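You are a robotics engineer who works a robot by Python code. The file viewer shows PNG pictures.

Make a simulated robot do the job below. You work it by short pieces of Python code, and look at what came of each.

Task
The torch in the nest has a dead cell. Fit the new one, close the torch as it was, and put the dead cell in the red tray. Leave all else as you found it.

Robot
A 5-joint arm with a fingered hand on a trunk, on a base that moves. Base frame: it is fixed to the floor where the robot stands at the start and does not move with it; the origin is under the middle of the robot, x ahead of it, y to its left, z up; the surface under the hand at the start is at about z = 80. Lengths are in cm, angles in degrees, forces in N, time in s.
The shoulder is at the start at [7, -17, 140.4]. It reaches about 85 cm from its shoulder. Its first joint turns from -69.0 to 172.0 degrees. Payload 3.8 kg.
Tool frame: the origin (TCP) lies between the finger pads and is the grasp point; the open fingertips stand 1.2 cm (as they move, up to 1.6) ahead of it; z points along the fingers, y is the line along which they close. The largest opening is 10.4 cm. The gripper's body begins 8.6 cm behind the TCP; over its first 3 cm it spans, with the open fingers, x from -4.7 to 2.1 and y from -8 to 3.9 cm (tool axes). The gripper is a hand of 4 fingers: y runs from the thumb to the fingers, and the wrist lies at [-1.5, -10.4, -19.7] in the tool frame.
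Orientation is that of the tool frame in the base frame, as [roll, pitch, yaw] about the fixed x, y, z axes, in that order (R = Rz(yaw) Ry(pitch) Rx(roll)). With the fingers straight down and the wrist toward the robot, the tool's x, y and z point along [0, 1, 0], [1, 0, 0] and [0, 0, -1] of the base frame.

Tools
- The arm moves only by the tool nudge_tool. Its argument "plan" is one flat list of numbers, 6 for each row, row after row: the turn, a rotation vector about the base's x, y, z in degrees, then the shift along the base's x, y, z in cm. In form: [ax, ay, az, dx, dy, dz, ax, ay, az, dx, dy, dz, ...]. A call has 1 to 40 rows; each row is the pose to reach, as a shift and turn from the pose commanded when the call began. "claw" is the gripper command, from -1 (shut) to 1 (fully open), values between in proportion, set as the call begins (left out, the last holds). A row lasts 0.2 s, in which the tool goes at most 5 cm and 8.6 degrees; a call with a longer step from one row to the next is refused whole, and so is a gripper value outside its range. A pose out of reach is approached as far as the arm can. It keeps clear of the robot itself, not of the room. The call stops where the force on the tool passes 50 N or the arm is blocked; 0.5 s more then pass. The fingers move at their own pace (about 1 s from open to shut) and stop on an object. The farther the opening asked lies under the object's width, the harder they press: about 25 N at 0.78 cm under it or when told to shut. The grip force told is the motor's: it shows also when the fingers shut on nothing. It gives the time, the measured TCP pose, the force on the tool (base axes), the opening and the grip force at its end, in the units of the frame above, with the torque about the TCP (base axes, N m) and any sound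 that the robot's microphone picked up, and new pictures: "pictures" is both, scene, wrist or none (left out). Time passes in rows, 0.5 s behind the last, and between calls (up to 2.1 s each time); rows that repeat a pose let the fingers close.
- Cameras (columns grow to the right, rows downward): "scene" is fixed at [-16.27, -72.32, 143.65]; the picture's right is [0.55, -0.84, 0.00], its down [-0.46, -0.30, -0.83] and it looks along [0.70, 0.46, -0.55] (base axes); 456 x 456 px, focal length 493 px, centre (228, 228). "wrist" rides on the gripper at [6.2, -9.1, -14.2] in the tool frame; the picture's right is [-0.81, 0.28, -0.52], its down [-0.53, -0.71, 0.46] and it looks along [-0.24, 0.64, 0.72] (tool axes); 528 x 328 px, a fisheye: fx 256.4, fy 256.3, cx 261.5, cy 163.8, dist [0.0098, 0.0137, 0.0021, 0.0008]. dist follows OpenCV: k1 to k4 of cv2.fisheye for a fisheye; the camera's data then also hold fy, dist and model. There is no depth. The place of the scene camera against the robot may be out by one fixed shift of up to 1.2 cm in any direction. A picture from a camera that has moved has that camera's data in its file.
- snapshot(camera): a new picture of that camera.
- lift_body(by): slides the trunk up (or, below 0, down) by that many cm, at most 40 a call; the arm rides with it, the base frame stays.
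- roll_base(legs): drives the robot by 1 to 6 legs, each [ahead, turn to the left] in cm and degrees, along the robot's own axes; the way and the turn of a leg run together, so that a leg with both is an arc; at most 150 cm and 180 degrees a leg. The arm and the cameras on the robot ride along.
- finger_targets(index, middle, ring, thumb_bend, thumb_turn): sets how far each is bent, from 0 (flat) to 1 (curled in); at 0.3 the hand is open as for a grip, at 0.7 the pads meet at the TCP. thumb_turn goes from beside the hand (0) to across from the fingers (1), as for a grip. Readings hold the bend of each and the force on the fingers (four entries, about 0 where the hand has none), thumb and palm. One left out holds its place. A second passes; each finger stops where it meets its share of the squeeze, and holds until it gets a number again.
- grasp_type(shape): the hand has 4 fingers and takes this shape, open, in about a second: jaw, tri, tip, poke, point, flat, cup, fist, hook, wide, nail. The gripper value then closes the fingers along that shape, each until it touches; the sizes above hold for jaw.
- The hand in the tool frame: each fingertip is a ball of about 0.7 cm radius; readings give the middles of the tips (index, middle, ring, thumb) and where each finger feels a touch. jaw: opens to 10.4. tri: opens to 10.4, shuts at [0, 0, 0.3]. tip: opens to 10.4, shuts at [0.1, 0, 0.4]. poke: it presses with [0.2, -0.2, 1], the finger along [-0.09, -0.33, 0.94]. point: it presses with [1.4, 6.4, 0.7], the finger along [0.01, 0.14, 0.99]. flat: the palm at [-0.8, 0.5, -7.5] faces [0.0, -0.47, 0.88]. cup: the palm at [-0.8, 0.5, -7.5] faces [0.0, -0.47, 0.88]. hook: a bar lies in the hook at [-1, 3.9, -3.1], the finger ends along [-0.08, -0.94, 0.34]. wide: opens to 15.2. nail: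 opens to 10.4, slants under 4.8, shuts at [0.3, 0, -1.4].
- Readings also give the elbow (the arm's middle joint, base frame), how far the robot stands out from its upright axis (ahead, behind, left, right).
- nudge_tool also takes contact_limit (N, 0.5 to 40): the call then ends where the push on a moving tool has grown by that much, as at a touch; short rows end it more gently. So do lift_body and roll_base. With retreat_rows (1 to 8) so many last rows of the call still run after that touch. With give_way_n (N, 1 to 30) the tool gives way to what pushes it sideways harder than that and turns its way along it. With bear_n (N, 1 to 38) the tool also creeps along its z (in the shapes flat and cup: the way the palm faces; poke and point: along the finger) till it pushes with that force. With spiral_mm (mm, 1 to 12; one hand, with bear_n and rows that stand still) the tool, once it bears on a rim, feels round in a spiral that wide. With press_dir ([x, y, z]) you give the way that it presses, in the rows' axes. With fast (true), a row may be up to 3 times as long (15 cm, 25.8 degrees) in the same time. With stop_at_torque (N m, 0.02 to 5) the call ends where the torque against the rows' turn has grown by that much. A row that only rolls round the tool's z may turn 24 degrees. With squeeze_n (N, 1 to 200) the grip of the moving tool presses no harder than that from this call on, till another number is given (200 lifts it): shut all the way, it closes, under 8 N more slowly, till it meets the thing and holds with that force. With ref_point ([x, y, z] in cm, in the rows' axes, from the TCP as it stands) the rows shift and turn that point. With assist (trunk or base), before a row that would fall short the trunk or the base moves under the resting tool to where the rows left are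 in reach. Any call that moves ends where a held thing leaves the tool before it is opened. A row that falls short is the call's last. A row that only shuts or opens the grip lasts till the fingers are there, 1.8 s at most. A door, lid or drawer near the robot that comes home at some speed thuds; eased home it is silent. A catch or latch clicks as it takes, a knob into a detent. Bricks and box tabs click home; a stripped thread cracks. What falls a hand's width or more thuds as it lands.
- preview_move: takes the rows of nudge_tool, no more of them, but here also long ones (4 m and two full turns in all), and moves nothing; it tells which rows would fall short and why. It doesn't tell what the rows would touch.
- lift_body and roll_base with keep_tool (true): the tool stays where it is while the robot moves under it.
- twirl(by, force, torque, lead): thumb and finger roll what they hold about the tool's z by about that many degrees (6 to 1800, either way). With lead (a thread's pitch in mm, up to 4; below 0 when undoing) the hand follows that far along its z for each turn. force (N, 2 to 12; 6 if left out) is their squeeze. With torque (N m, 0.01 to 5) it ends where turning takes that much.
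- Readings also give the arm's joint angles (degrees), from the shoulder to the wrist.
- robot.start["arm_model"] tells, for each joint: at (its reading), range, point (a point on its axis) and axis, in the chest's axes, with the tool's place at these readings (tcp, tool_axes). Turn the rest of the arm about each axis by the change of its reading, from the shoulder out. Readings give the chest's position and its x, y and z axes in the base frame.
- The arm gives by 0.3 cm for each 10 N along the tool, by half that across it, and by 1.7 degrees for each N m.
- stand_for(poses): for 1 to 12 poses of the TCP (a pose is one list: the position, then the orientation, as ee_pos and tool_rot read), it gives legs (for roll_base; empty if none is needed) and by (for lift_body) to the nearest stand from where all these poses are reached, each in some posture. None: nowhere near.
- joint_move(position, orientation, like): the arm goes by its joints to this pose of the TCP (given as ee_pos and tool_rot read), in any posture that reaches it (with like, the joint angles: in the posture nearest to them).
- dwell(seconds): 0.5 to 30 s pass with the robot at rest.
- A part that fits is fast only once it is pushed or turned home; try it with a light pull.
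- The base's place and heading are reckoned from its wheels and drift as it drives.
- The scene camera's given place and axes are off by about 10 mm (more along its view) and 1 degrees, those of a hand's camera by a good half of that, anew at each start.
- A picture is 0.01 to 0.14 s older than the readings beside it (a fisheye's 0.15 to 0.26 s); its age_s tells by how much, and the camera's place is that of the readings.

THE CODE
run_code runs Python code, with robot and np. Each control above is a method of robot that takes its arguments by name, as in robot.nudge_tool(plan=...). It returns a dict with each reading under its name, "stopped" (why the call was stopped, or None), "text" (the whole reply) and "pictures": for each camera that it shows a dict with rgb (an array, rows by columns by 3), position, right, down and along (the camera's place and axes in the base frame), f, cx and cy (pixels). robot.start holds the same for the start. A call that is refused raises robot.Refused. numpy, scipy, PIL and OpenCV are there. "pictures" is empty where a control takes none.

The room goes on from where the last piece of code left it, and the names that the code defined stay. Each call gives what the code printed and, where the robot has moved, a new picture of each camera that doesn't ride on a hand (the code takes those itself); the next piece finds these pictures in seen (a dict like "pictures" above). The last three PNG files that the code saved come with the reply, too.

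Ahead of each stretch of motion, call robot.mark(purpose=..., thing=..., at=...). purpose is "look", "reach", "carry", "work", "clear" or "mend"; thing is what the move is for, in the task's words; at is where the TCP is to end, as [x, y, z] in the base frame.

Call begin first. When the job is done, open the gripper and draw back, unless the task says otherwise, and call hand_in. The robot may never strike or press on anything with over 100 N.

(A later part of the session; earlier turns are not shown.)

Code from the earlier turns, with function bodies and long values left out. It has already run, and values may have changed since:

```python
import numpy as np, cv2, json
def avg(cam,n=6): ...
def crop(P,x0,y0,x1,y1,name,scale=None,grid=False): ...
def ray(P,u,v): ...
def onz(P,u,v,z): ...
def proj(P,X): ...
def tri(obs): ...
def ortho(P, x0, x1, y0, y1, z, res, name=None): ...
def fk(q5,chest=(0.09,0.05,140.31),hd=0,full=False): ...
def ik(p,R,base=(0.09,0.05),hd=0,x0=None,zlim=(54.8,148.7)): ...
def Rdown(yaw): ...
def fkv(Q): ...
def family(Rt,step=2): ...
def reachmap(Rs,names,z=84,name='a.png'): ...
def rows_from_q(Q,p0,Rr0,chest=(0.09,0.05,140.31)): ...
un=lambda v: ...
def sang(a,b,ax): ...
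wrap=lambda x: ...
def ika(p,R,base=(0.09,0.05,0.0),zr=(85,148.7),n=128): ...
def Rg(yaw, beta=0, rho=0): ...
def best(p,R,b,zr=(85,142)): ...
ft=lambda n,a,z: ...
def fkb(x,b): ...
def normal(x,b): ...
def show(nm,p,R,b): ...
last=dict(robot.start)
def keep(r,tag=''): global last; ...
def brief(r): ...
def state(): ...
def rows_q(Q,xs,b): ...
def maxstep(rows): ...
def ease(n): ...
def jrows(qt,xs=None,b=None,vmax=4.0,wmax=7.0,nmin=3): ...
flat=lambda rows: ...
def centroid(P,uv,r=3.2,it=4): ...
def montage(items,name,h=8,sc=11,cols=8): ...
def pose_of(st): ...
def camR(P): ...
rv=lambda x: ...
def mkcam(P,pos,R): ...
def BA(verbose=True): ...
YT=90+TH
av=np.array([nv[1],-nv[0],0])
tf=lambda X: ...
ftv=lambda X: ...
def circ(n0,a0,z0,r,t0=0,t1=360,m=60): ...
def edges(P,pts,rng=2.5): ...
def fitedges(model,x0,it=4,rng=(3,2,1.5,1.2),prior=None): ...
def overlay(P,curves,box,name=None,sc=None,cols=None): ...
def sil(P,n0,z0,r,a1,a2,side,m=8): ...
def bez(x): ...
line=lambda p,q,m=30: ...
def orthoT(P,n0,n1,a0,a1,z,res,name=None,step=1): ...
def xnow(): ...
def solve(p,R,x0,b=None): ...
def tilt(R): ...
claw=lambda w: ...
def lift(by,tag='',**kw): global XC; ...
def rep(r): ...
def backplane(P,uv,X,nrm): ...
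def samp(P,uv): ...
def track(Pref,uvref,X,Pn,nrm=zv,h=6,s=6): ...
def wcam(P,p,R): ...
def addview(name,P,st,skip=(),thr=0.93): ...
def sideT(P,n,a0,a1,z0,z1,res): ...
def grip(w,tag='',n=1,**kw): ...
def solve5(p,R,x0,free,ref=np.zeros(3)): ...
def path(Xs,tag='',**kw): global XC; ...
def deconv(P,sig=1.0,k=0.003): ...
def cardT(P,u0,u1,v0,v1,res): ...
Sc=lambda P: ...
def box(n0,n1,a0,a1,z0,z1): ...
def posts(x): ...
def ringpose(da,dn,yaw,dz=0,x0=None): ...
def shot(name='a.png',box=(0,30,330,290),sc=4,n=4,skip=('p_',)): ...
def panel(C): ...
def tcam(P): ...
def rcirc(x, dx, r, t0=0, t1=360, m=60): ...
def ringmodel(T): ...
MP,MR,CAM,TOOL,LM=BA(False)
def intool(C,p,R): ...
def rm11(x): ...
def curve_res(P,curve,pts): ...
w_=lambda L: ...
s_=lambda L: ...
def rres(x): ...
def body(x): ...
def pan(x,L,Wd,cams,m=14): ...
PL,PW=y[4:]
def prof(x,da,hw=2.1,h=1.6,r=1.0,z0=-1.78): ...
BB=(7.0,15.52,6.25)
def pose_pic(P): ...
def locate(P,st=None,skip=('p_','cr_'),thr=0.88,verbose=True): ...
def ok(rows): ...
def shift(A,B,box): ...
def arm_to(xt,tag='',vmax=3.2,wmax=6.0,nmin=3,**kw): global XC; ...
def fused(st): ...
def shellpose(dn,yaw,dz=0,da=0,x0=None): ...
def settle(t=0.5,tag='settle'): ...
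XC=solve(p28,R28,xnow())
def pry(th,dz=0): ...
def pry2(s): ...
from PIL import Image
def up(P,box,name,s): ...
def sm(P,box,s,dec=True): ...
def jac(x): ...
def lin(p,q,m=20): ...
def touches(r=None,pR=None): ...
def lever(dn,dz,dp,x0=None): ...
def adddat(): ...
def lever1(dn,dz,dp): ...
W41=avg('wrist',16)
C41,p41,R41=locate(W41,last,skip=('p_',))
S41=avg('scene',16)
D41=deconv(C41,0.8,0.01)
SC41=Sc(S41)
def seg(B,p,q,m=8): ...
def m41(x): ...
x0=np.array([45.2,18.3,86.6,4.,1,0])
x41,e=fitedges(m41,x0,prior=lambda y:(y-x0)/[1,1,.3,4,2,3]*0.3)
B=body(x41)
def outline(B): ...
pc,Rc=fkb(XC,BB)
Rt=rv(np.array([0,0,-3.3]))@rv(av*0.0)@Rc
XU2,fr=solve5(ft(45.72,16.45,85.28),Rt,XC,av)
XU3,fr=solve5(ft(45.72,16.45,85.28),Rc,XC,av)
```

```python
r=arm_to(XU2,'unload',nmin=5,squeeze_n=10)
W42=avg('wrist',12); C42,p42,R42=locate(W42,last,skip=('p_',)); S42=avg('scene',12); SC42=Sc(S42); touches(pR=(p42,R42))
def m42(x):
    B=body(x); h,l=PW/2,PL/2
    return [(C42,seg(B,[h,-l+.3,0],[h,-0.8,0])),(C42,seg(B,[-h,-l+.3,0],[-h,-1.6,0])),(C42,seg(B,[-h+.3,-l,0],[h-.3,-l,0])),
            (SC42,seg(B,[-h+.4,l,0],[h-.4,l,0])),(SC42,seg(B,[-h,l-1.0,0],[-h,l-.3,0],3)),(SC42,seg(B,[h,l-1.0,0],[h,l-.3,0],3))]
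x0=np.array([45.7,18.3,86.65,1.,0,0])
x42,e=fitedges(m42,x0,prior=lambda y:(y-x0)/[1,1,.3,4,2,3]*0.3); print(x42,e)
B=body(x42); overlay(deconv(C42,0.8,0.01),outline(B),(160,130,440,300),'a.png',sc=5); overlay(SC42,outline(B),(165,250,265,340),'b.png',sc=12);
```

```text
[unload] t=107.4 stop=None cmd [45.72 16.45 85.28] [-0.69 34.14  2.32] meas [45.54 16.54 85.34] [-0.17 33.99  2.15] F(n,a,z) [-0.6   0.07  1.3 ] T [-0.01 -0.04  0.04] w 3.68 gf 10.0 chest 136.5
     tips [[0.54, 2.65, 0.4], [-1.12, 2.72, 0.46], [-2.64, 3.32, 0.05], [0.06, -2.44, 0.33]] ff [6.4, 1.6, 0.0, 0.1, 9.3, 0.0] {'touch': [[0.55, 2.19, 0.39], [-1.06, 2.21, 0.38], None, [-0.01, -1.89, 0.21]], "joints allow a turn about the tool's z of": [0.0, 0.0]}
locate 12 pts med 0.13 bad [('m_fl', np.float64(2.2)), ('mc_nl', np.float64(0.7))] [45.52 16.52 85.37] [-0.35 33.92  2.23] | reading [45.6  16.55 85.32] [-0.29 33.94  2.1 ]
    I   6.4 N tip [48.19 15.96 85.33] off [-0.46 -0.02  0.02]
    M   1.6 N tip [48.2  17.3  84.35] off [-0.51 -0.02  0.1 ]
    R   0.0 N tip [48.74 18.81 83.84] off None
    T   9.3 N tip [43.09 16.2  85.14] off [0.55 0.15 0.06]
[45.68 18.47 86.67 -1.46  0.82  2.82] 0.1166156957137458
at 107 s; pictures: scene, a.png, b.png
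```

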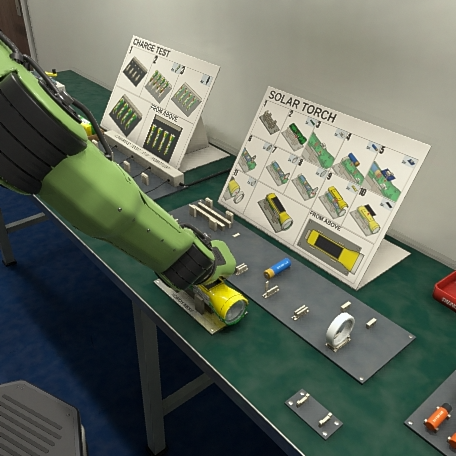

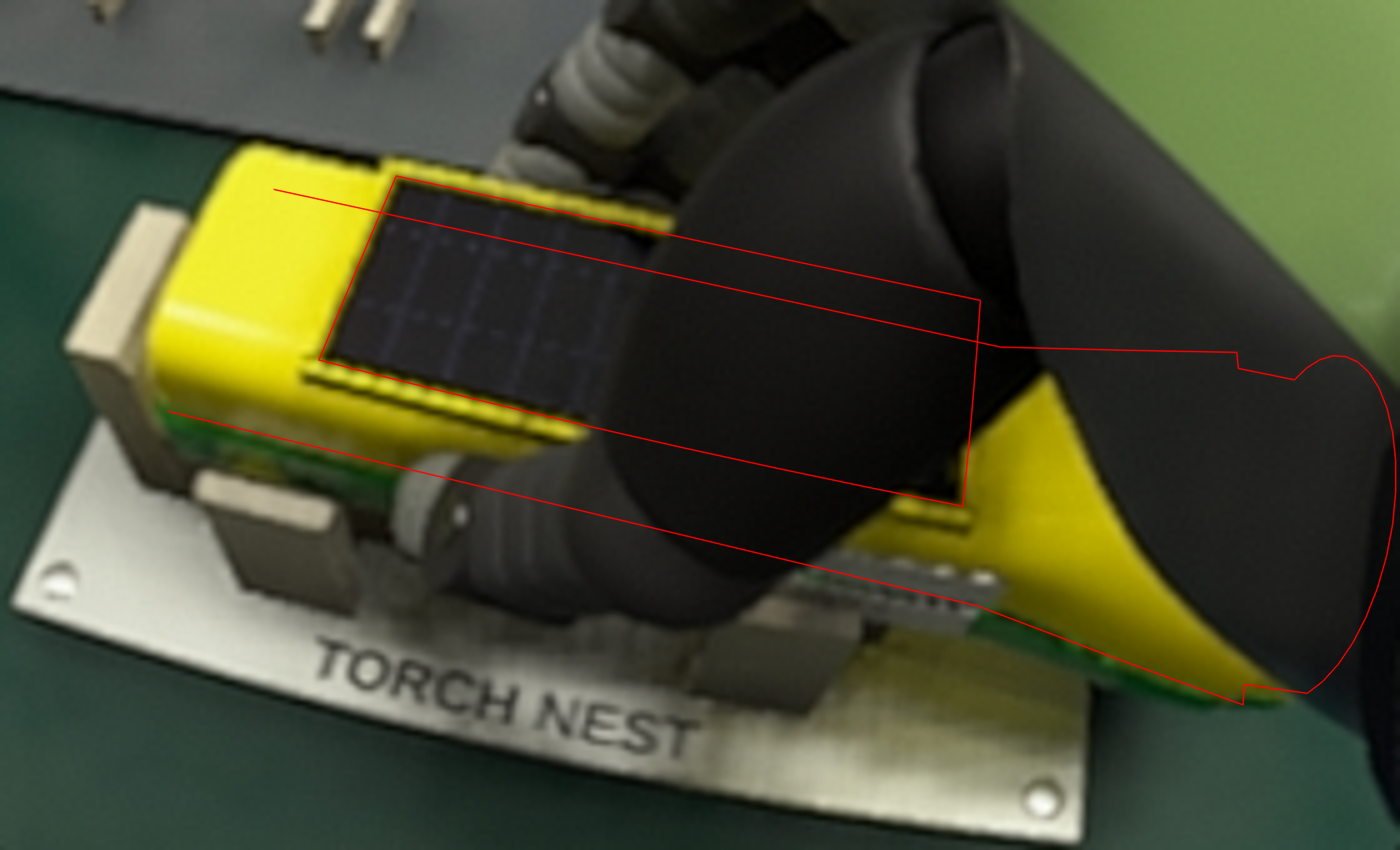

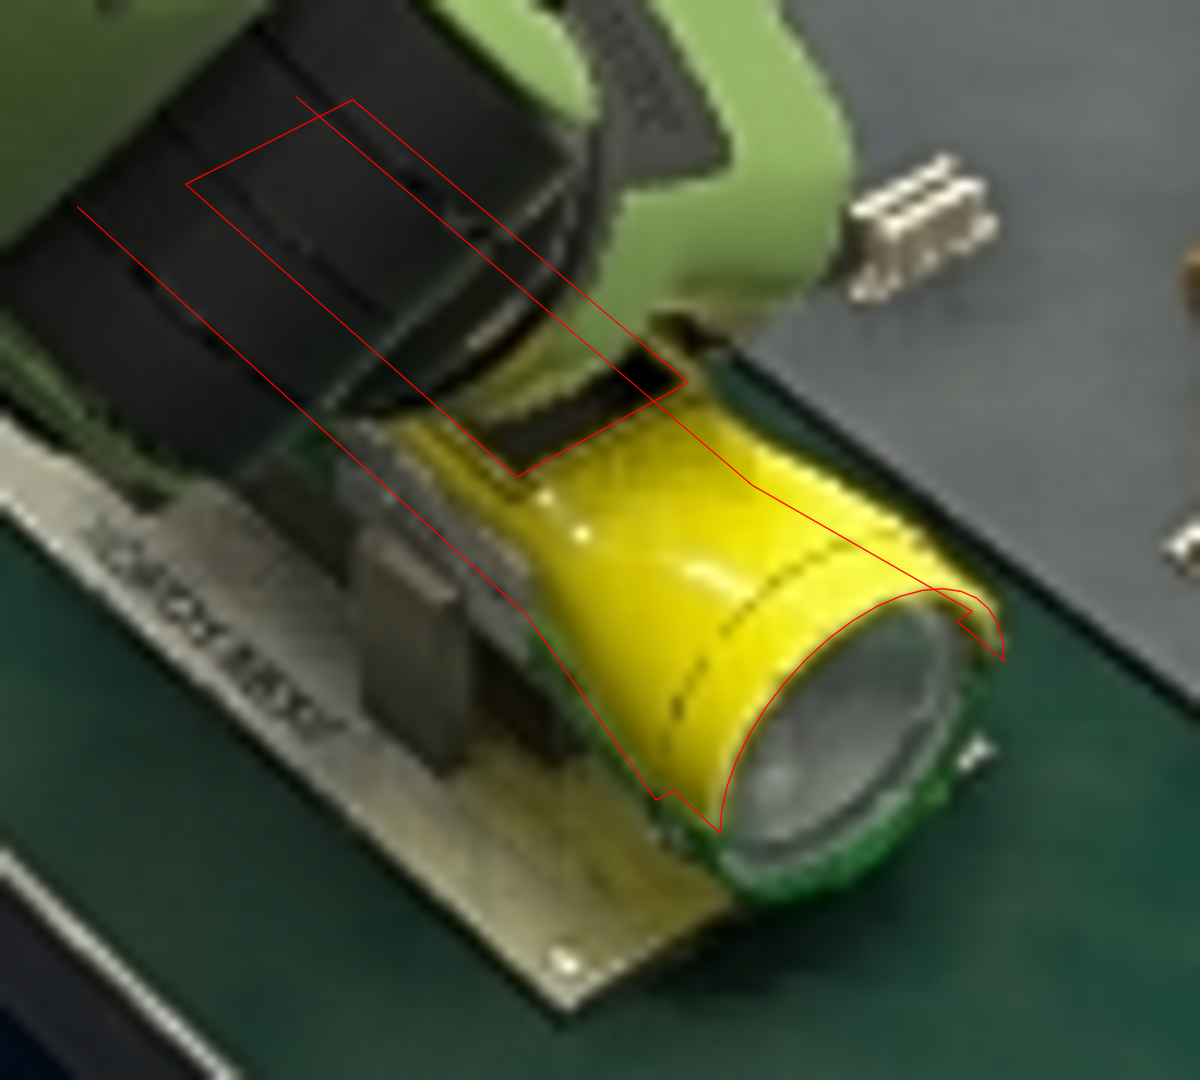

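```python
robot.mark(purpose='reach',thing='upper shell',at=[float(v) for v in ft(45.8,18.9,85.8)])
r=grip(7.0,'let rest')
W43=avg('wrist',12); C43,p43,R43=locate(W43,last,skip=('p_',)); S43=avg('scene',12); SC43=Sc(S43)
def mk(C,SC):
    def m(x):
        B=body(x); h,l=PW/2,PL/2
        return [(C,seg(B,[h,-l+.3,0],[h,-1.2,0])),(C,seg(B,[-h,-l+.3,0],[-h,-1.6,0])),(C,seg(B,[-h+.3,-l,0],[h-.3,-l,0])),
            (SC,seg(B,[-h+.4,l,0],[h-.4,l,0])),(SC,seg(B,[-h,l-1.0,0],[-h,l-.3,0],3)),(SC,seg(B,[h,l-1.0,0],[h,l-.3,0],3))]
    return m
x0=np.array([45.7,18.4,86.5,-1.,0,0])
x43,e=fitedges(mk(C43,SC43),x0,prior=lambda y:(y-x0)/[1,1,.3,4,2,3]*0.3); print(x43,e)
B=body(x43); overlay(deconv(C43,0.8,0.01),outline(B),(160,130,440,300),'a.png',sc=5); overlay(SC43,outline(B),(165,250,265,340),'b.png',sc=12);
```

```text
[let rest] t=108.9 stop=None cmd [45.72 16.45 85.28] [-0.69 34.14  2.32] meas [45.65 16.54 85.38] [-0.31 34.02  2.14] F(n,a,z) [-0.05 -0.19  0.5 ] T [-0.02 -0.02 -0.01] w 7.06 gf 0.0 chest 136.5
     tips [[0.69, 4.22, 0.46], [-1.15, 4.22, 0.45], [-2.7, 4.25, 0.04], [-0.11, -4.26, 0.28]] ff [0.1, 0.0, 0.1, 0.1, 0.0, 0.1] {'mean force': [-0.36, -0.03, -0.07], "joints allow a turn about the tool's z of": [0.0, 0.0]}
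locate 12 pts med 0.17 bad [('m_fl', np.float64(2.3)), ('mc_nl', np.float64(0.6))] [45.71 16.45 85.36] [-0.42 33.95  2.38] | reading [45.65 16.38 85.27] [-0.35 34.07  2.14]
[45.82 18.32 86.44 -0.85  0.18  0.05] 0.14285180443368342
at 109 s; pictures: scene, a.png, b.png
```

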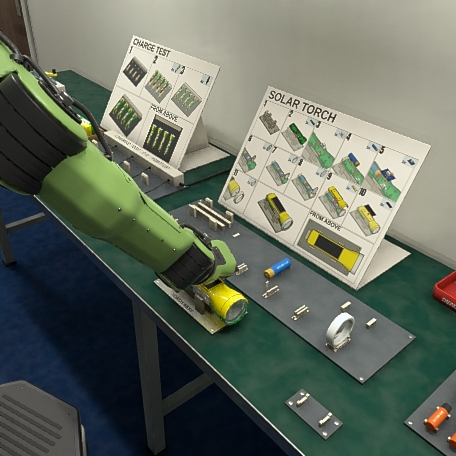

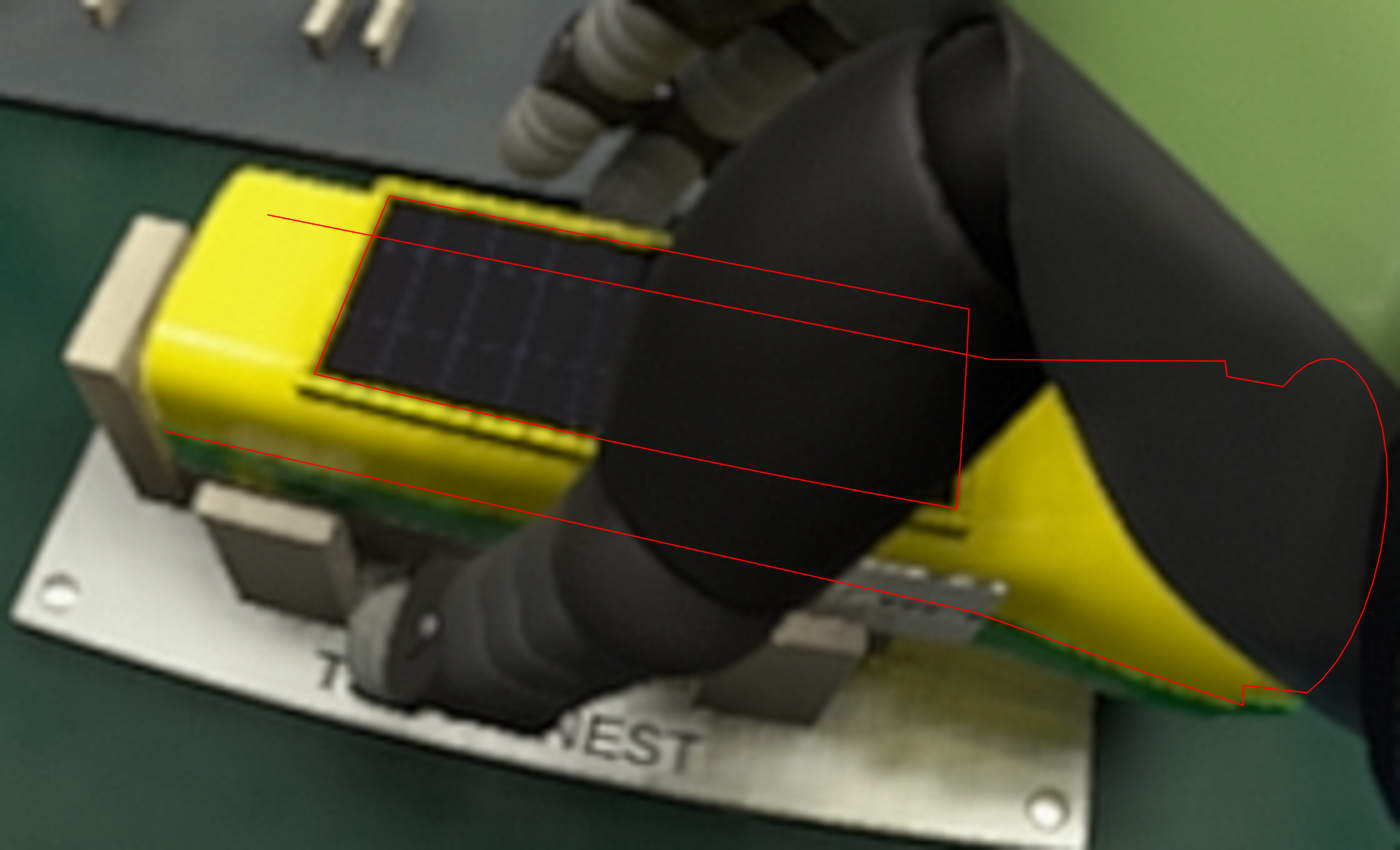

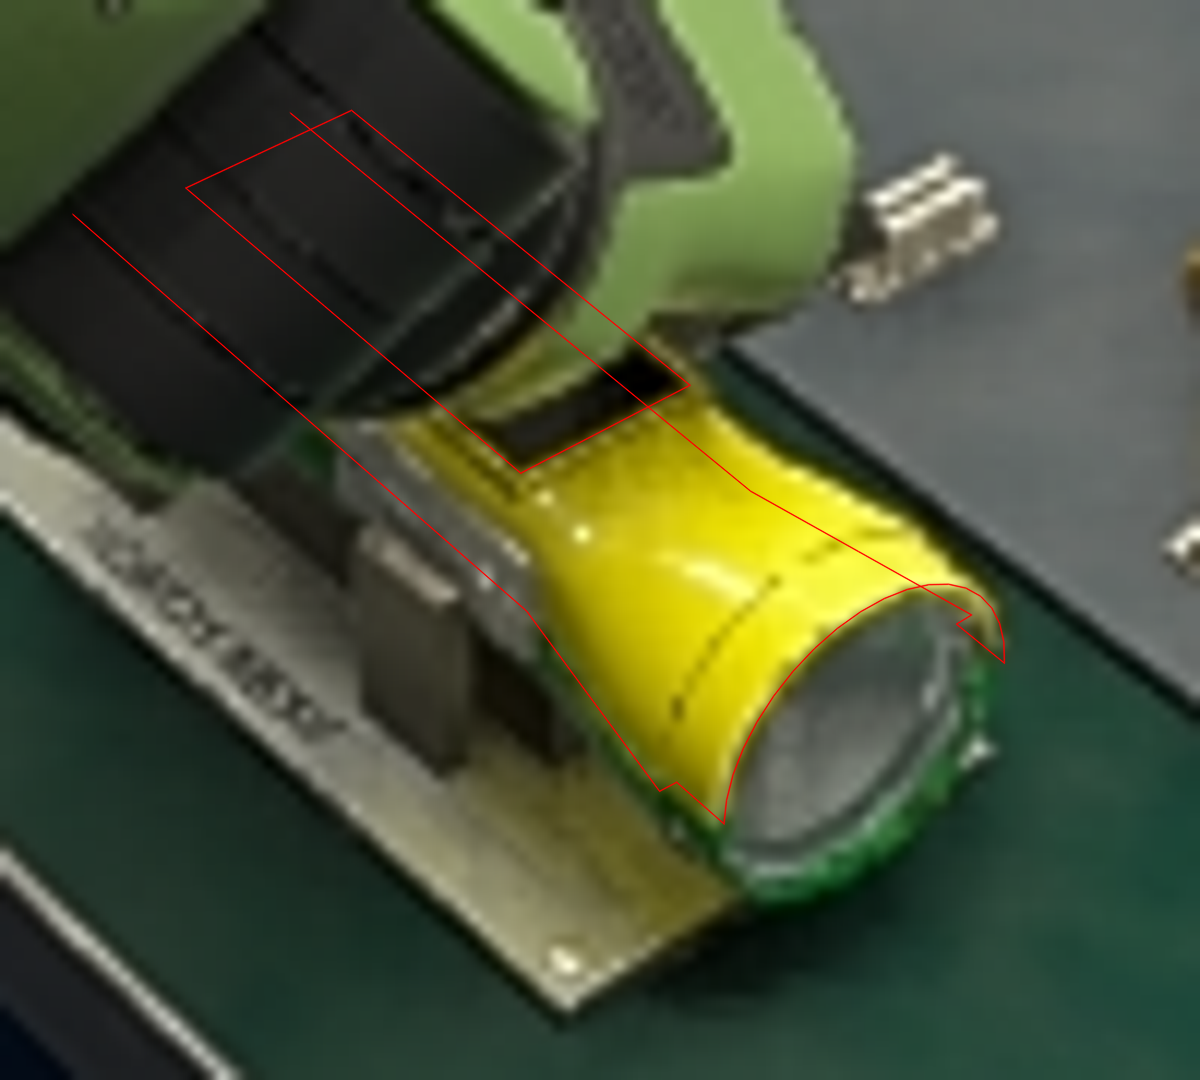

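```python
XS0=solve(ft(45.93,18.9,85.80),Rg(YT-0.8),XC); print(XS0)
Q=[XC[:5]+(XS0[:5]-XC[:5])*s for s in np.linspace(0,1,6)]
print(np.array([tf(fkb(np.r_[q,XS0[5]],BB)[0]) for q in Q]))
r=lift(XS0[5]-XC[5],'up')
r=arm_to(XS0,'square')
C44,p44,R44=shot('a.png',box=(100,110,400,310),sc=5,n=8); touches(pR=(p44,R44))
```

```text
[-48.3   63.25  97.27 -22.3   80.88 138.96]
[[45.72 16.45 87.78]
 [46.14 16.75 86.88]
 [46.37 17.17 86.22]
 [46.41 17.67 85.82]
 [46.26 18.26 85.67]
 [45.93 18.9  85.8 ]]
[up] t=109.9 stop=None cmd [45.72 16.45 87.78] [-0.69 34.14  2.32] meas [45.63 16.51 87.8 ] [-0.35 34.07  2.17] F(n,a,z) [-0.41  0.01  0.1 ] T [-0.01  0.01 -0.05] w 7.08 gf 0.1 chest 138.98
     tips [[0.6, 4.2, 0.44], [-1.15, 4.22, 0.45], [-2.7, 4.25, 0.04], [-0.11, -4.26, 0.28]] ff [0.0, 0.1, 0.1, 0.0, 0.0, 0.1] {}
preview ok for dz [-0.5, -0.25, 0, 0.25, 0.5]
[square] t=112.2 stop=None cmd [45.93 18.9  85.8 ] [-0.  -0.   0.8] meas [45.9  19.1  85.94] [0.19 0.04 0.61] F(n,a,z) [-0.4   0.42  1.  ] T [-0.01  0.   -0.01] w 7.08 gf 0.1 chest 139.17
     tips [[0.6, 4.2, 0.44], [-1.15, 4.22, 0.45], [-2.78, 4.36, -0.03], [-0.11, -4.26, 0.28]] ff [0.0, 0.0, 0.0, 0.0, 0.0, 0.0] {"joints allow a turn about the tool's z of": [20.0, 0.0]}
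locate 13 pts med 0.19 bad [('mc_nl', np.float64(0.7)), ('r_pcb', np.float64(1.3))] [46.04 18.91 86.04] [0.21 0.15 0.73] | reading [45.9  18.96 85.91] [ 0.23 -0.02  0.63]
    I   0.0 N tip [50.24 18.36 85.58] off None
    M   0.0 N tip [50.24 20.11 85.57] off None
    R   0.0 N tip [50.36 21.75 86.04] off None
    T   0.0 N tip [41.78 18.97 85.77] off None
at 112 s; pictures: scene, a.png
```

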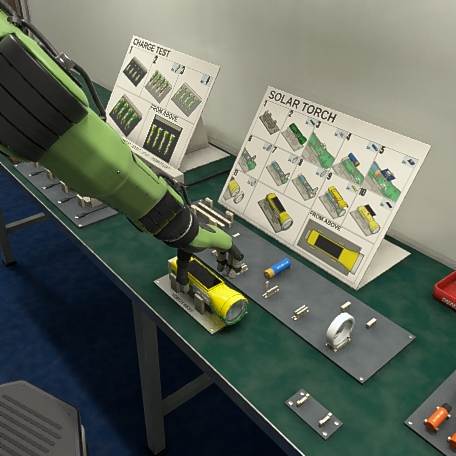

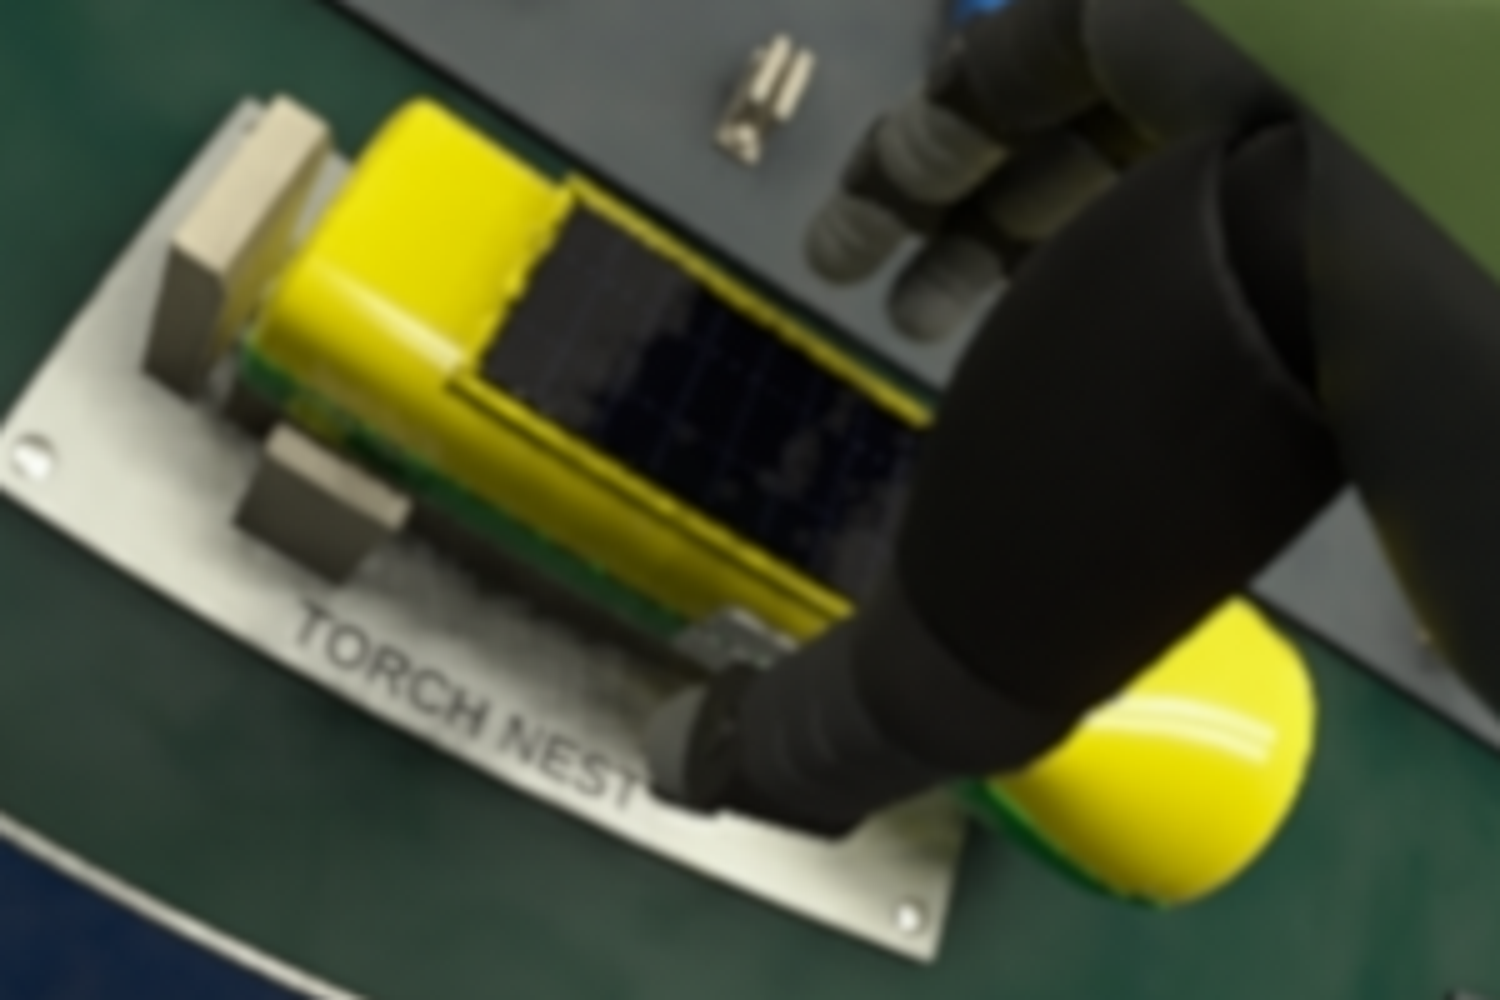

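```python
r=lift(-0.22,'down')
r=grip(None,'close shell',squeeze_n=8)
W45=avg('wrist',12); C45,p45,R45=locate(W45,last,skip=('p_',)); S45=avg('scene',12); SC45=Sc(S45); touches(pR=(p45,R45))
def mk2(C,SC):
    def m(x):
        B=body(x); h,l=PW/2,PL/2
        return [(C,seg(B,[h,-l+.3,0],[h,0.5,0])),(C,seg(B,[-h,-l+.3,0],[-h,0.8,0])),(C,seg(B,[-h+.3,-l,0],[h-.3,-l,0])),
            (SC,seg(B,[-h+.4,l,0],[h-.4,l,0])),(SC,seg(B,[-h,l-2.0,0],[-h,l-.3,0],4)),(SC,seg(B,[h,l-2.0,0],[h,l-.3,0],4))]
    return m
x0=x43.copy()
x45,e=fitedges(mk2(C45,SC45),x0,prior=lambda y:(y-x0)/[1,1,.3,4,2,3]*0.3); print(x45,e)
B=body(x45); overlay(deconv(C45,0.8,0.01),outline(B),(110,110,400,310),'a.png',sc=5); overlay(SC45,outline(B),(165,240,265,340),'b.png',sc=11);
```

```text
[down] t=112.9 stop=None cmd [45.93 18.9  85.58] [-0.  -0.   0.8] meas [45.96 19.1  85.72] [0.43 0.05 0.59] F(n,a,z) [-0.2   0.78  0.4 ] T [-0.01 -0.01 -0.03] w 7.08 gf 0.0 chest 138.71
     tips [[0.6, 4.2, 0.44], [-1.15, 4.22, 0.45], [-2.78, 4.36, -0.03], [-0.11, -4.26, 0.28]] ff [0.1, 0.0, 0.1, 0.0, 0.0, 0.0] {}
[close shell] t=114.8 stop=None cmd [45.93 18.9  85.58] [-0.  -0.   0.8] meas [45.9  19.03 85.76] [0.43 0.05 0.59] F(n,a,z) [-0.51  0.04 -0.5 ] T [ 0.01 -0.    0.03] w 3.38 gf 7.8 chest 138.73
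     tips [[0.56, 2.13, 0.49], [-1.05, 2.18, 0.36], [-2.81, 2.16, 0.12], [0.0, -3.02, 0.29]] ff [2.1, 1.2, 0.9, 0.0, 3.5, 0.1] {'mean force': [0.22, -0.05, 0.06], 'touch': [[0.5, 1.62, 0.49], [-1.12, 1.61, 0.49], [-2.75, 1.66, 0.14], [-0.01, -2.33, 0.29]], "joints allow a turn about the tool's z of": [20.0, 0.0]}
locate 13 pts med 0.22 bad [('mc_nl', np.float64(0.8))] [45.99 19.   85.8 ] [ 0.4  -0.02  0.61] | reading [46.   18.97 85.76] [0.39 0.05 0.5 ]
    I   2.1 N tip [48.13 18.47 85.3 ] off [-0.51  0.05  0.  ]
    M   1.2 N tip [48.16 20.08 85.43] off [-0.57  0.06 -0.13]
    R   0.9 N tip [48.12 21.84 85.67] off [-0.5  -0.07 -0.02]
    T   3.5 N tip [42.97 18.97 85.53] off [ 0.69  0.02 -0.  ]
[45.63 18.24 86.43 -0.79  0.39  1.  ] 0.25026465909133955
at 115 s; pictures: scene, a.png, b.png
```

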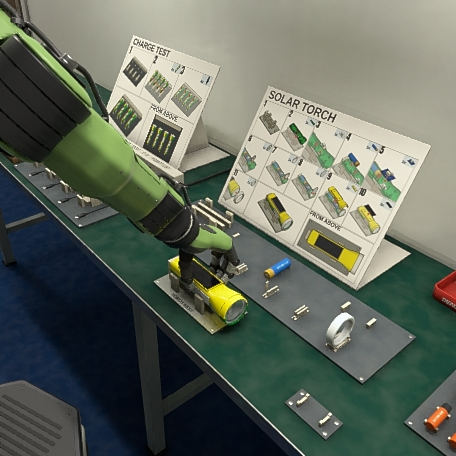

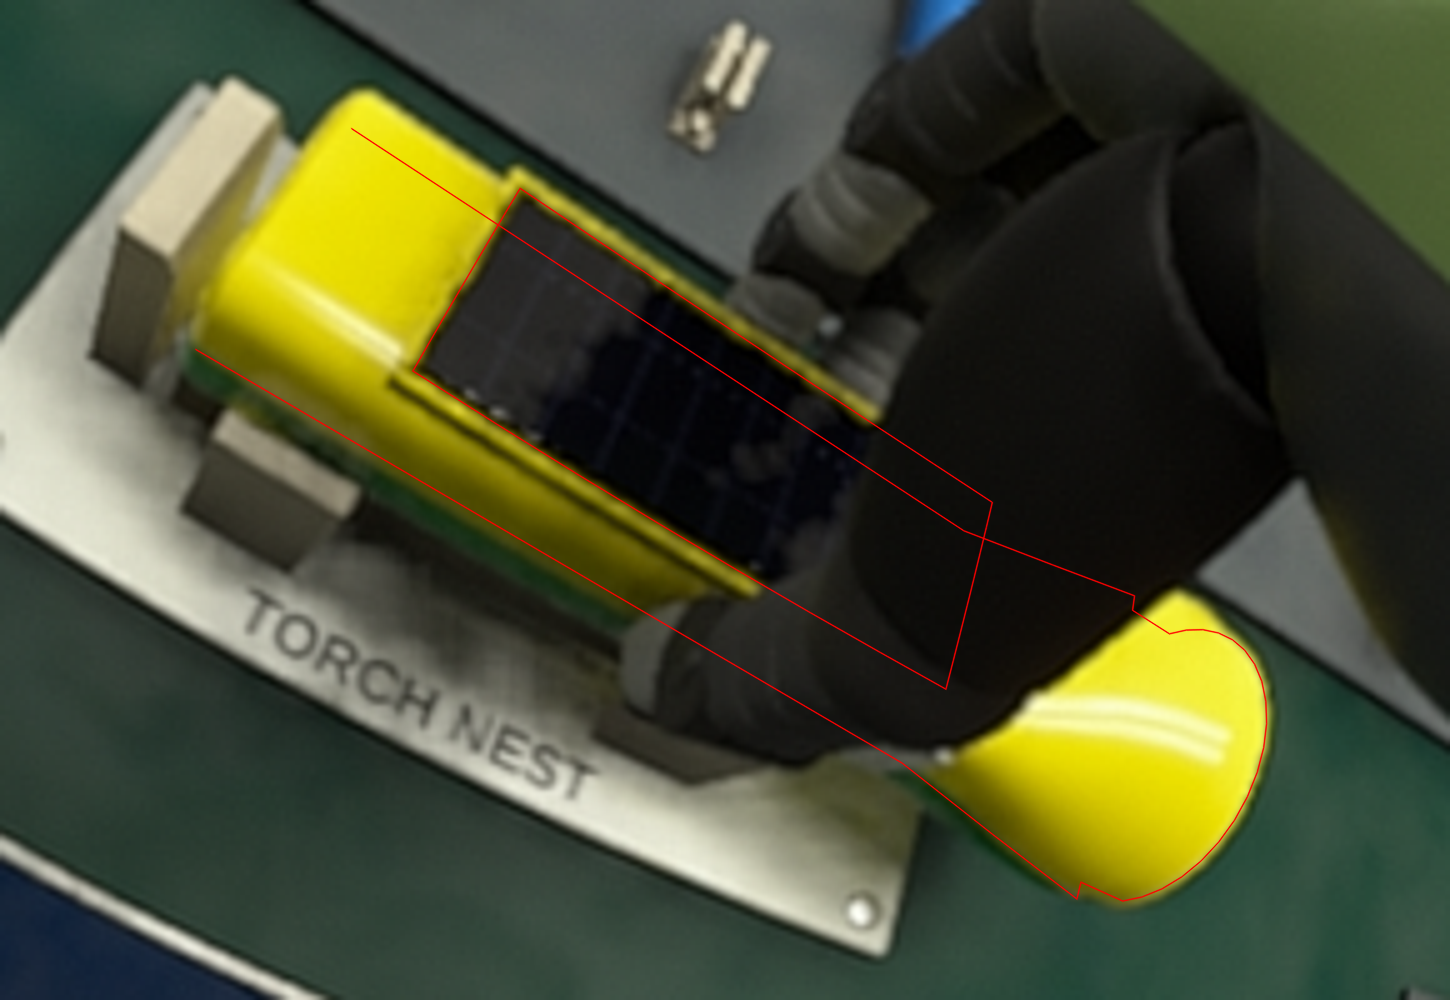

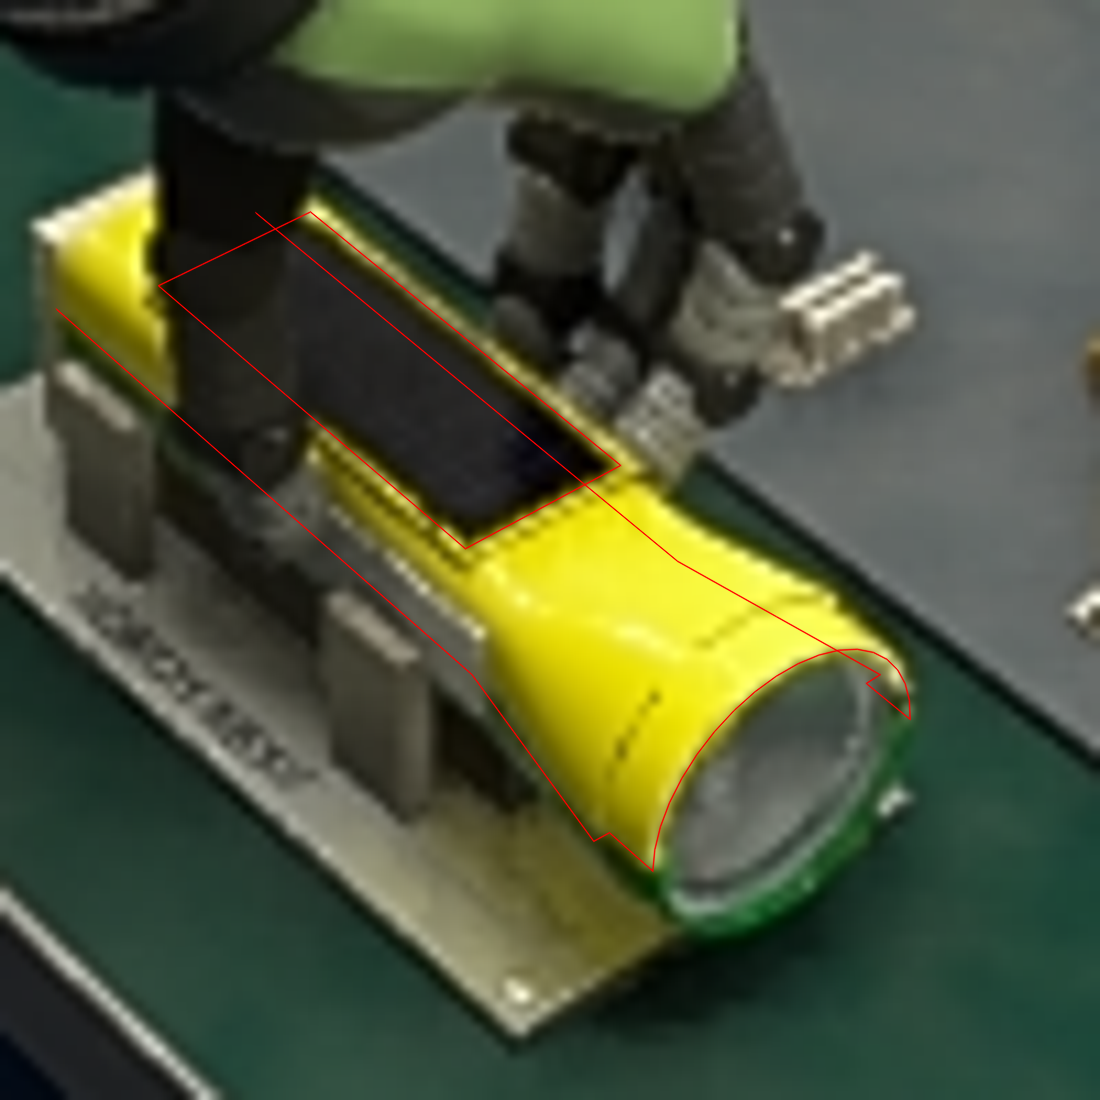

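```python
robot.mark(purpose='carry',thing='upper shell',at=[float(v) for v in ft(49.3,37.6,81.6)])
XS1=XC.copy()
r=lift(2.0,'lift shell')
W46=avg('wrist',8); C46,p46,R46=locate(W46,last,skip=('p_',)); S46=avg('scene',12); SC46=Sc(S46); touches()
up(deconv(W46,0.8,0.01),(110,110,400,310),'a.png',5); Image.fromarray(sm(S46,(160,230,270,340),11)).save('b.png')
```

```text
[lift shell] t=115.8 stop=None cmd [45.93 18.9  87.58] [-0.  -0.   0.8] meas [45.88 19.04 87.71] [0.55 0.08 0.61] F(n,a,z) [ 0.26 -0.18 -1.7 ] T [-0.02 -0.   -0.01] w 3.29 gf 8.3 chest 140.64
     tips [[0.59, 2.19, 0.38], [-1.06, 2.06, 0.48], [-2.74, 2.07, -0.03], [0.17, -2.89, 0.28]] ff [4.4, 2.8, 0.9, 0.0, 8.0, 0.0] {'touch': [[0.58, 1.61, 0.38], [-1.05, 1.6, 0.56], [-2.74, 1.44, 0.08], [0.03, -2.43, 0.31]]}
locate 15 pts med 0.21 bad [('n_nl', np.float64(0.6))] [45.84 18.97 87.82] [ 0.51 -0.06  0.61] | reading [45.9  19.   87.66] [0.5  0.09 0.56]
    I   4.4 N tip [48.07 18.47 87.31] off [-0.58  0.    0.01]
    M   2.8 N tip [47.92 20.12 87.21] off [-0.46 -0.01 -0.08]
    R   0.9 N tip [47.92 21.8  87.72] off [-0.63 -0.01 -0.1 ]
    T   8.0 N tip [42.99 18.84 87.46] off [ 0.46  0.14 -0.03]
at 116 s; pictures: scene, a.png, b.png
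```

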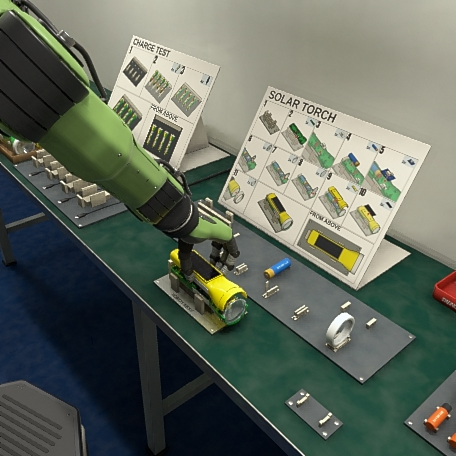

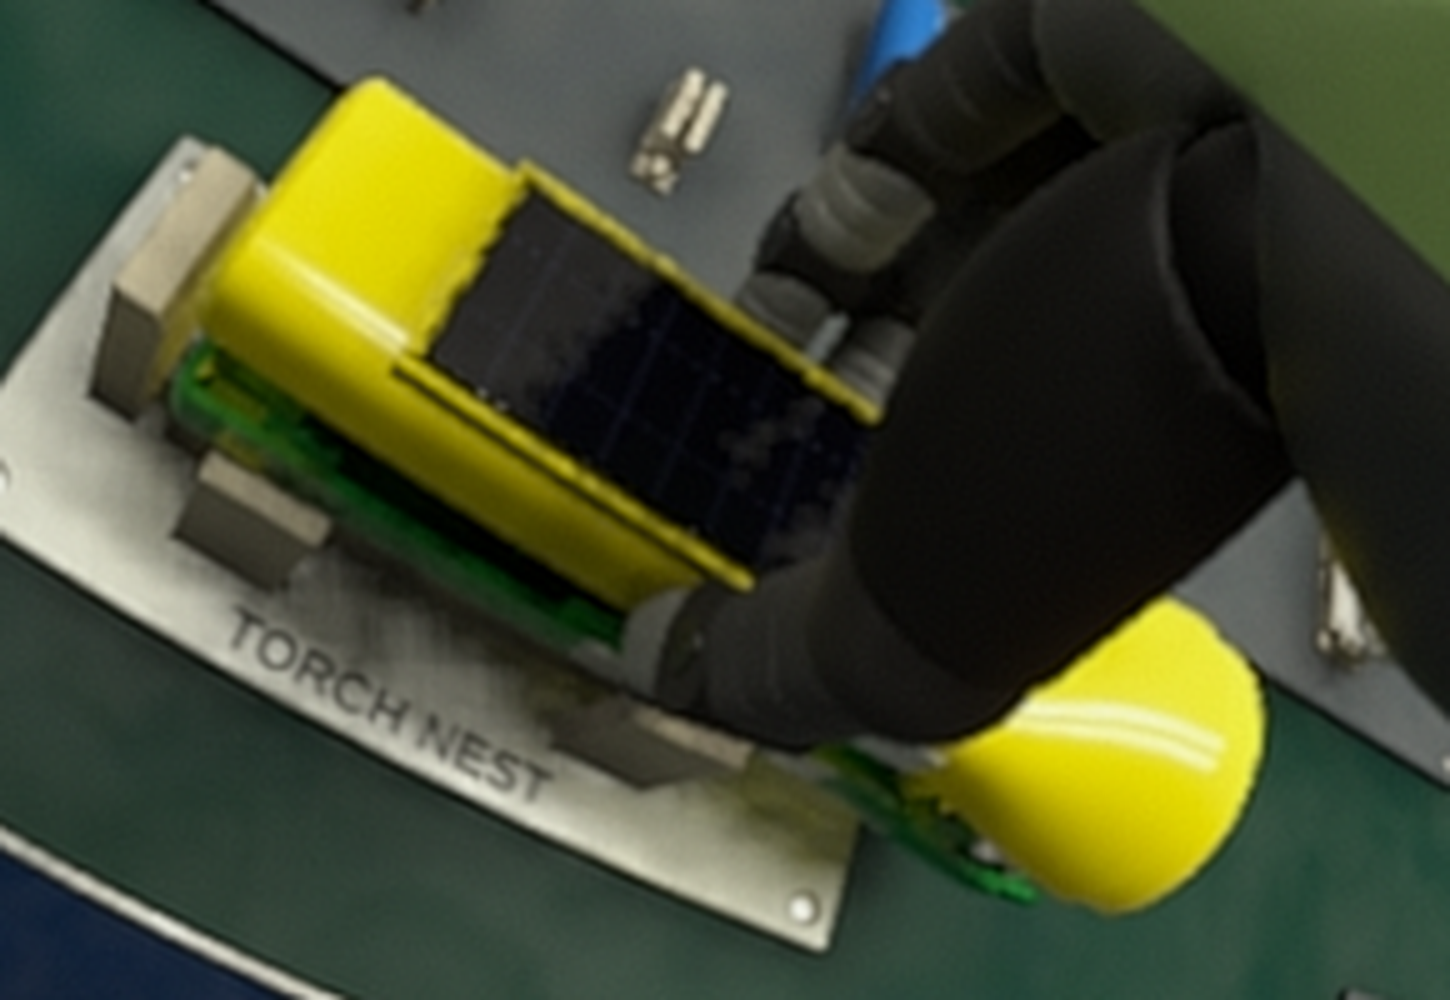

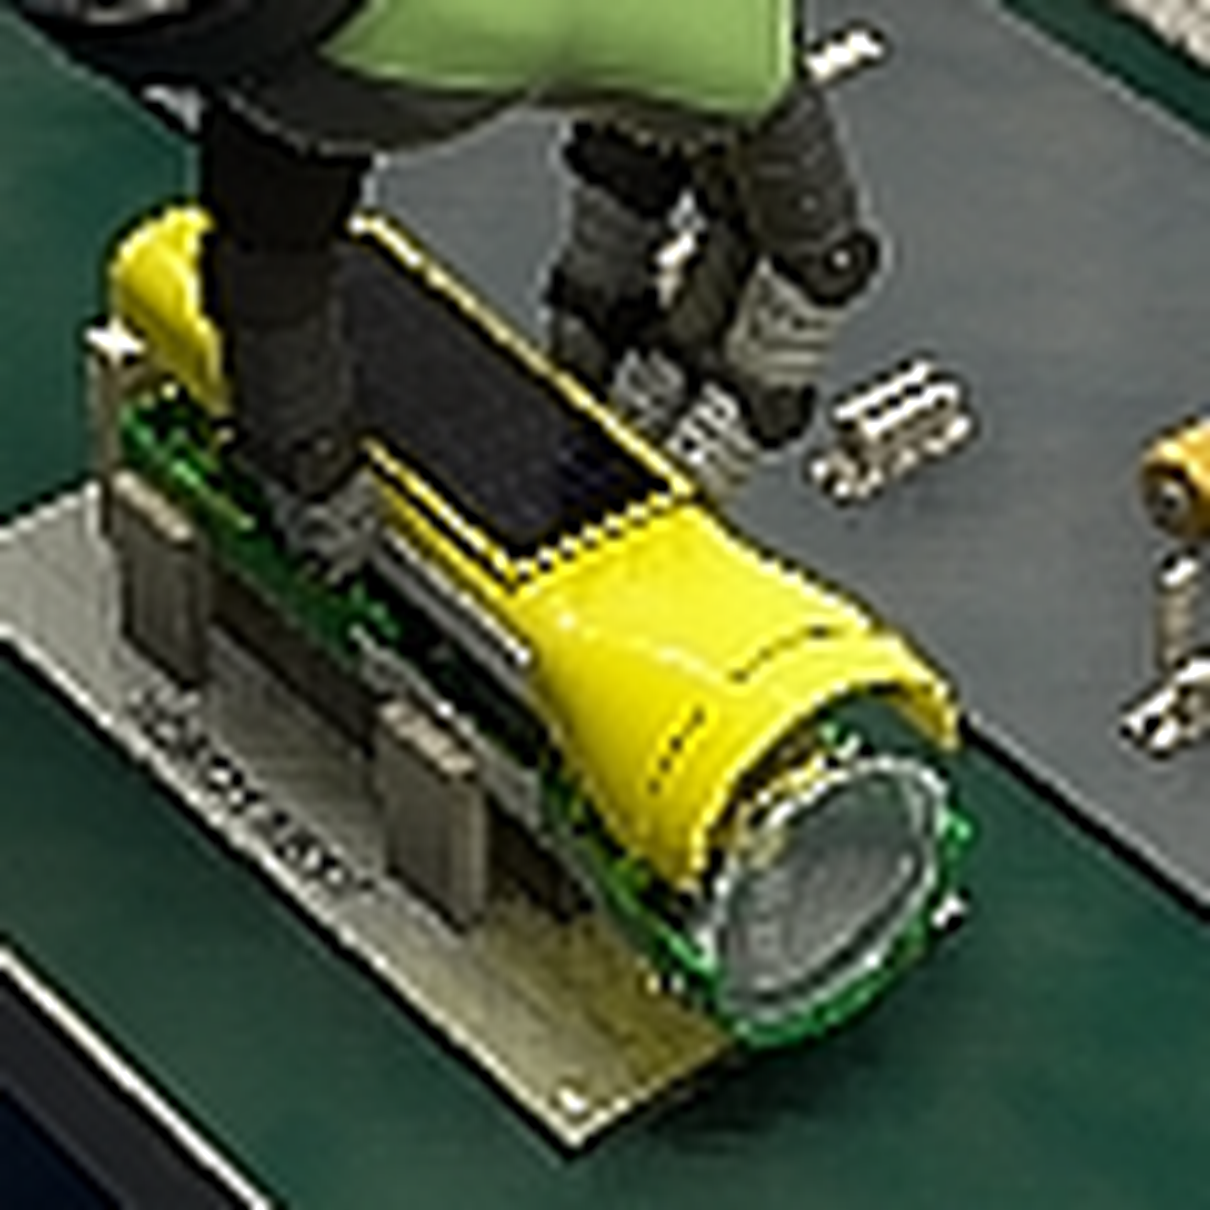

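```python
for nm,p in [('shell place',ft(49.4,37.6,81.6)),('shell place2',ft(49.4,36.8,81.6)),('cell in torch',ft(45.8,15.5,85.2)),('V rest',ft(43.3,48.2,82.2)),('mat V',ft(56.5,5.5,82.2))]:
    show(nm,p,Rg(YT),BB)
for be in (0,15): show('new cell b%d'%be,ft(63.2,21,81.7),Rg(YT-90,be),BB)
for k in LM: print(k,tf(LM[k]),end='; ')
XT=solve(ft(49.4,37.4,81.6),Rg(YT-0.8),XC)
Q=[XC[:5]+(XT[:5]-XC[:5])*s for s in np.linspace(0,1,8)]
print(); print(np.array([np.r_[tf(fkb(np.r_[q,XC[5]],BB)[0]),tilt(fkb(np.r_[q,XC[5]],BB)[1])] for q in Q]))
```

```text
shell place [-51.  75.  61.  16.  92. 130.] m15 N(n,a,z) [-0.6  -0.37  0.71] M [-8. 13. -5.]
    shell place2 [-51.  74.  63.  14.  92. 131.] m15 N(n,a,z) [-0.61 -0.34  0.72] M [-8. 13. -4.]
    cell in torch [-49.  64. 105. -29.  81. 137.] m17 N(n,a,z) [-0.74  0.35  0.57] M [ 3. 31.  0.]
    V rest [-51.  72.  34.  42.  89. 126.] m15 N(n,a,z) [-0.41 -0.74  0.53] M [-15.   7.  -8.]
    mat V [-62. 119. 115. -40. 138. 123.] m4 N(n,a,z) [-0.01  0.15  0.99] M [-15. -28. -11.]
    new cell b0 [ 18.  39.  65. -92.  96. 129.] m23 N(n,a,z) [-0.77  0.48  0.42] M [44. 12.  7.]
    new cell b15 [  6.  40.  74. -81. 112. 131.] m34 N(n,a,z) [-0.51  0.63  0.59] M [49. -4. 10.]
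m_nl [53.66 -9.87 80.47]; m_fl [67.67 -9.87 80.48]; m_nr [53.81 48.88 80.49]; m_fr [67.77 48.79 80.46]; n_nl [42.2   9.17 80.48]; n_nr [42.3  25.94 80.51]; s1 [44.57 44.8  80.42]; s2 [41.98 44.84 80.43]; s3 [44.6  51.42 80.46]; s4 [42.   51.44 80.46]; m2 [52.82 58.26 80.53]; card_bl [70.62 -6.88 80.46]; card_br [70.46 35.28 80.52]; p_fl [47.28 13.7  86.35]; p_fr [47.4  21.95 86.4 ]; p_nr [44.31 21.97 86.4 ]; p_nl [44.28 13.74 86.37]; nc_nl [41.57  8.61 80.54]; nc_nr [41.66 26.64 80.54]; mc_nl [52.69 -9.84 80.94]; mc_nr [53.2  49.54 80.44]; r_sw [56.63 -6.36 81.37]; r_v1 [56.58 -0.51 81.27]; r_v2 [56.71  3.73 81.2 ]; r_pcb [56.61 10.13 81.43]; r_lens [56.49 16.96 81.88]; r_blk [64.49  6.98 80.72]; t1 [42.25 14.8  80.67]; blk1 [64.47 37.25 81.58]; blk2 [64.56 42.83 81.52]; post [56.87 24.44 82.62]; cr_nl [54.87 40.85 80.88]; cr_nr [54.86 42.69 80.76]; 
[[45.93 18.9  87.58 -0.   -0.    0.8 ]
 [46.5  21.6  87.39 -0.02 -0.03  0.83]
 [47.05 24.32 87.48 -0.04 -0.05  0.84]
 [47.56 27.05 87.84 -0.05 -0.05  0.85]
 [48.06 29.74 88.47 -0.05 -0.05  0.85]
 [48.53 32.39 89.38 -0.04 -0.04  0.84]
 [48.97 34.95 90.55 -0.03 -0.03  0.82]
 [49.4  37.4  91.98  0.    0.    0.8 ]]
at 116 s; pictures: none, as the robot has not moved
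```

```python
pT=ft(47.3,37.3,81.65); RT=Rg(YT-0.8+12)
show('place',pT,RT,BB); XT=solve(pT,RT,XC); print(XT)
Q=[XC[:5]+(XT[:5]-XC[:5])*s for s in np.linspace(0,1,8)]
print(np.array([np.r_[tf(fkb(np.r_[q,XC[5]],BB)[0]),tilt(fkb(np.r_[q,XC[5]],BB)[1])] for q in Q]))
# shell in the tool frame
B=body(x45); OUT=[(c-p45)@R45 for c in outline(B)]
cur=[c@RT.T+pT for c in OUT]; print([np.round(tf(c[[0,-1]]),1).tolist() for c in cur[:2]])
overlay(SC46,cur,(180,240,400,450),'a.png',sc=6);
```

```text
place [-52.  73.  57.  26.  81. 131.] m14 N(n,a,z) [-0.55 -0.43  0.71] M [-10.  12.  -7.]
[-51.52  73.    57.26  26.08  81.44 130.5 ]
[[ 45.93  18.9   87.58  -0.    -0.     0.8 ]
 [ 46.37  21.57  87.26  -0.1   -0.04  -0.89]
 [ 46.72  24.29  87.24  -0.17  -0.06  -2.59]
 [ 46.99  27.01  87.55  -0.21  -0.07  -4.3 ]
 [ 47.18  29.71  88.17  -0.21  -0.07  -6.01]
 [ 47.29  32.35  89.1   -0.17  -0.06  -7.74]
 [ 47.33  34.89  90.35  -0.1   -0.04  -9.47]
 [ 47.3   37.3   91.89  -0.    -0.   -11.2 ]]
[[[47.6, 29.7, 80.6], [51.3, 46.0, 80.5]], [[43.5, 30.5, 80.5], [46.2, 47.0, 80.4]]]
at 116 s; pictures: a.png
```

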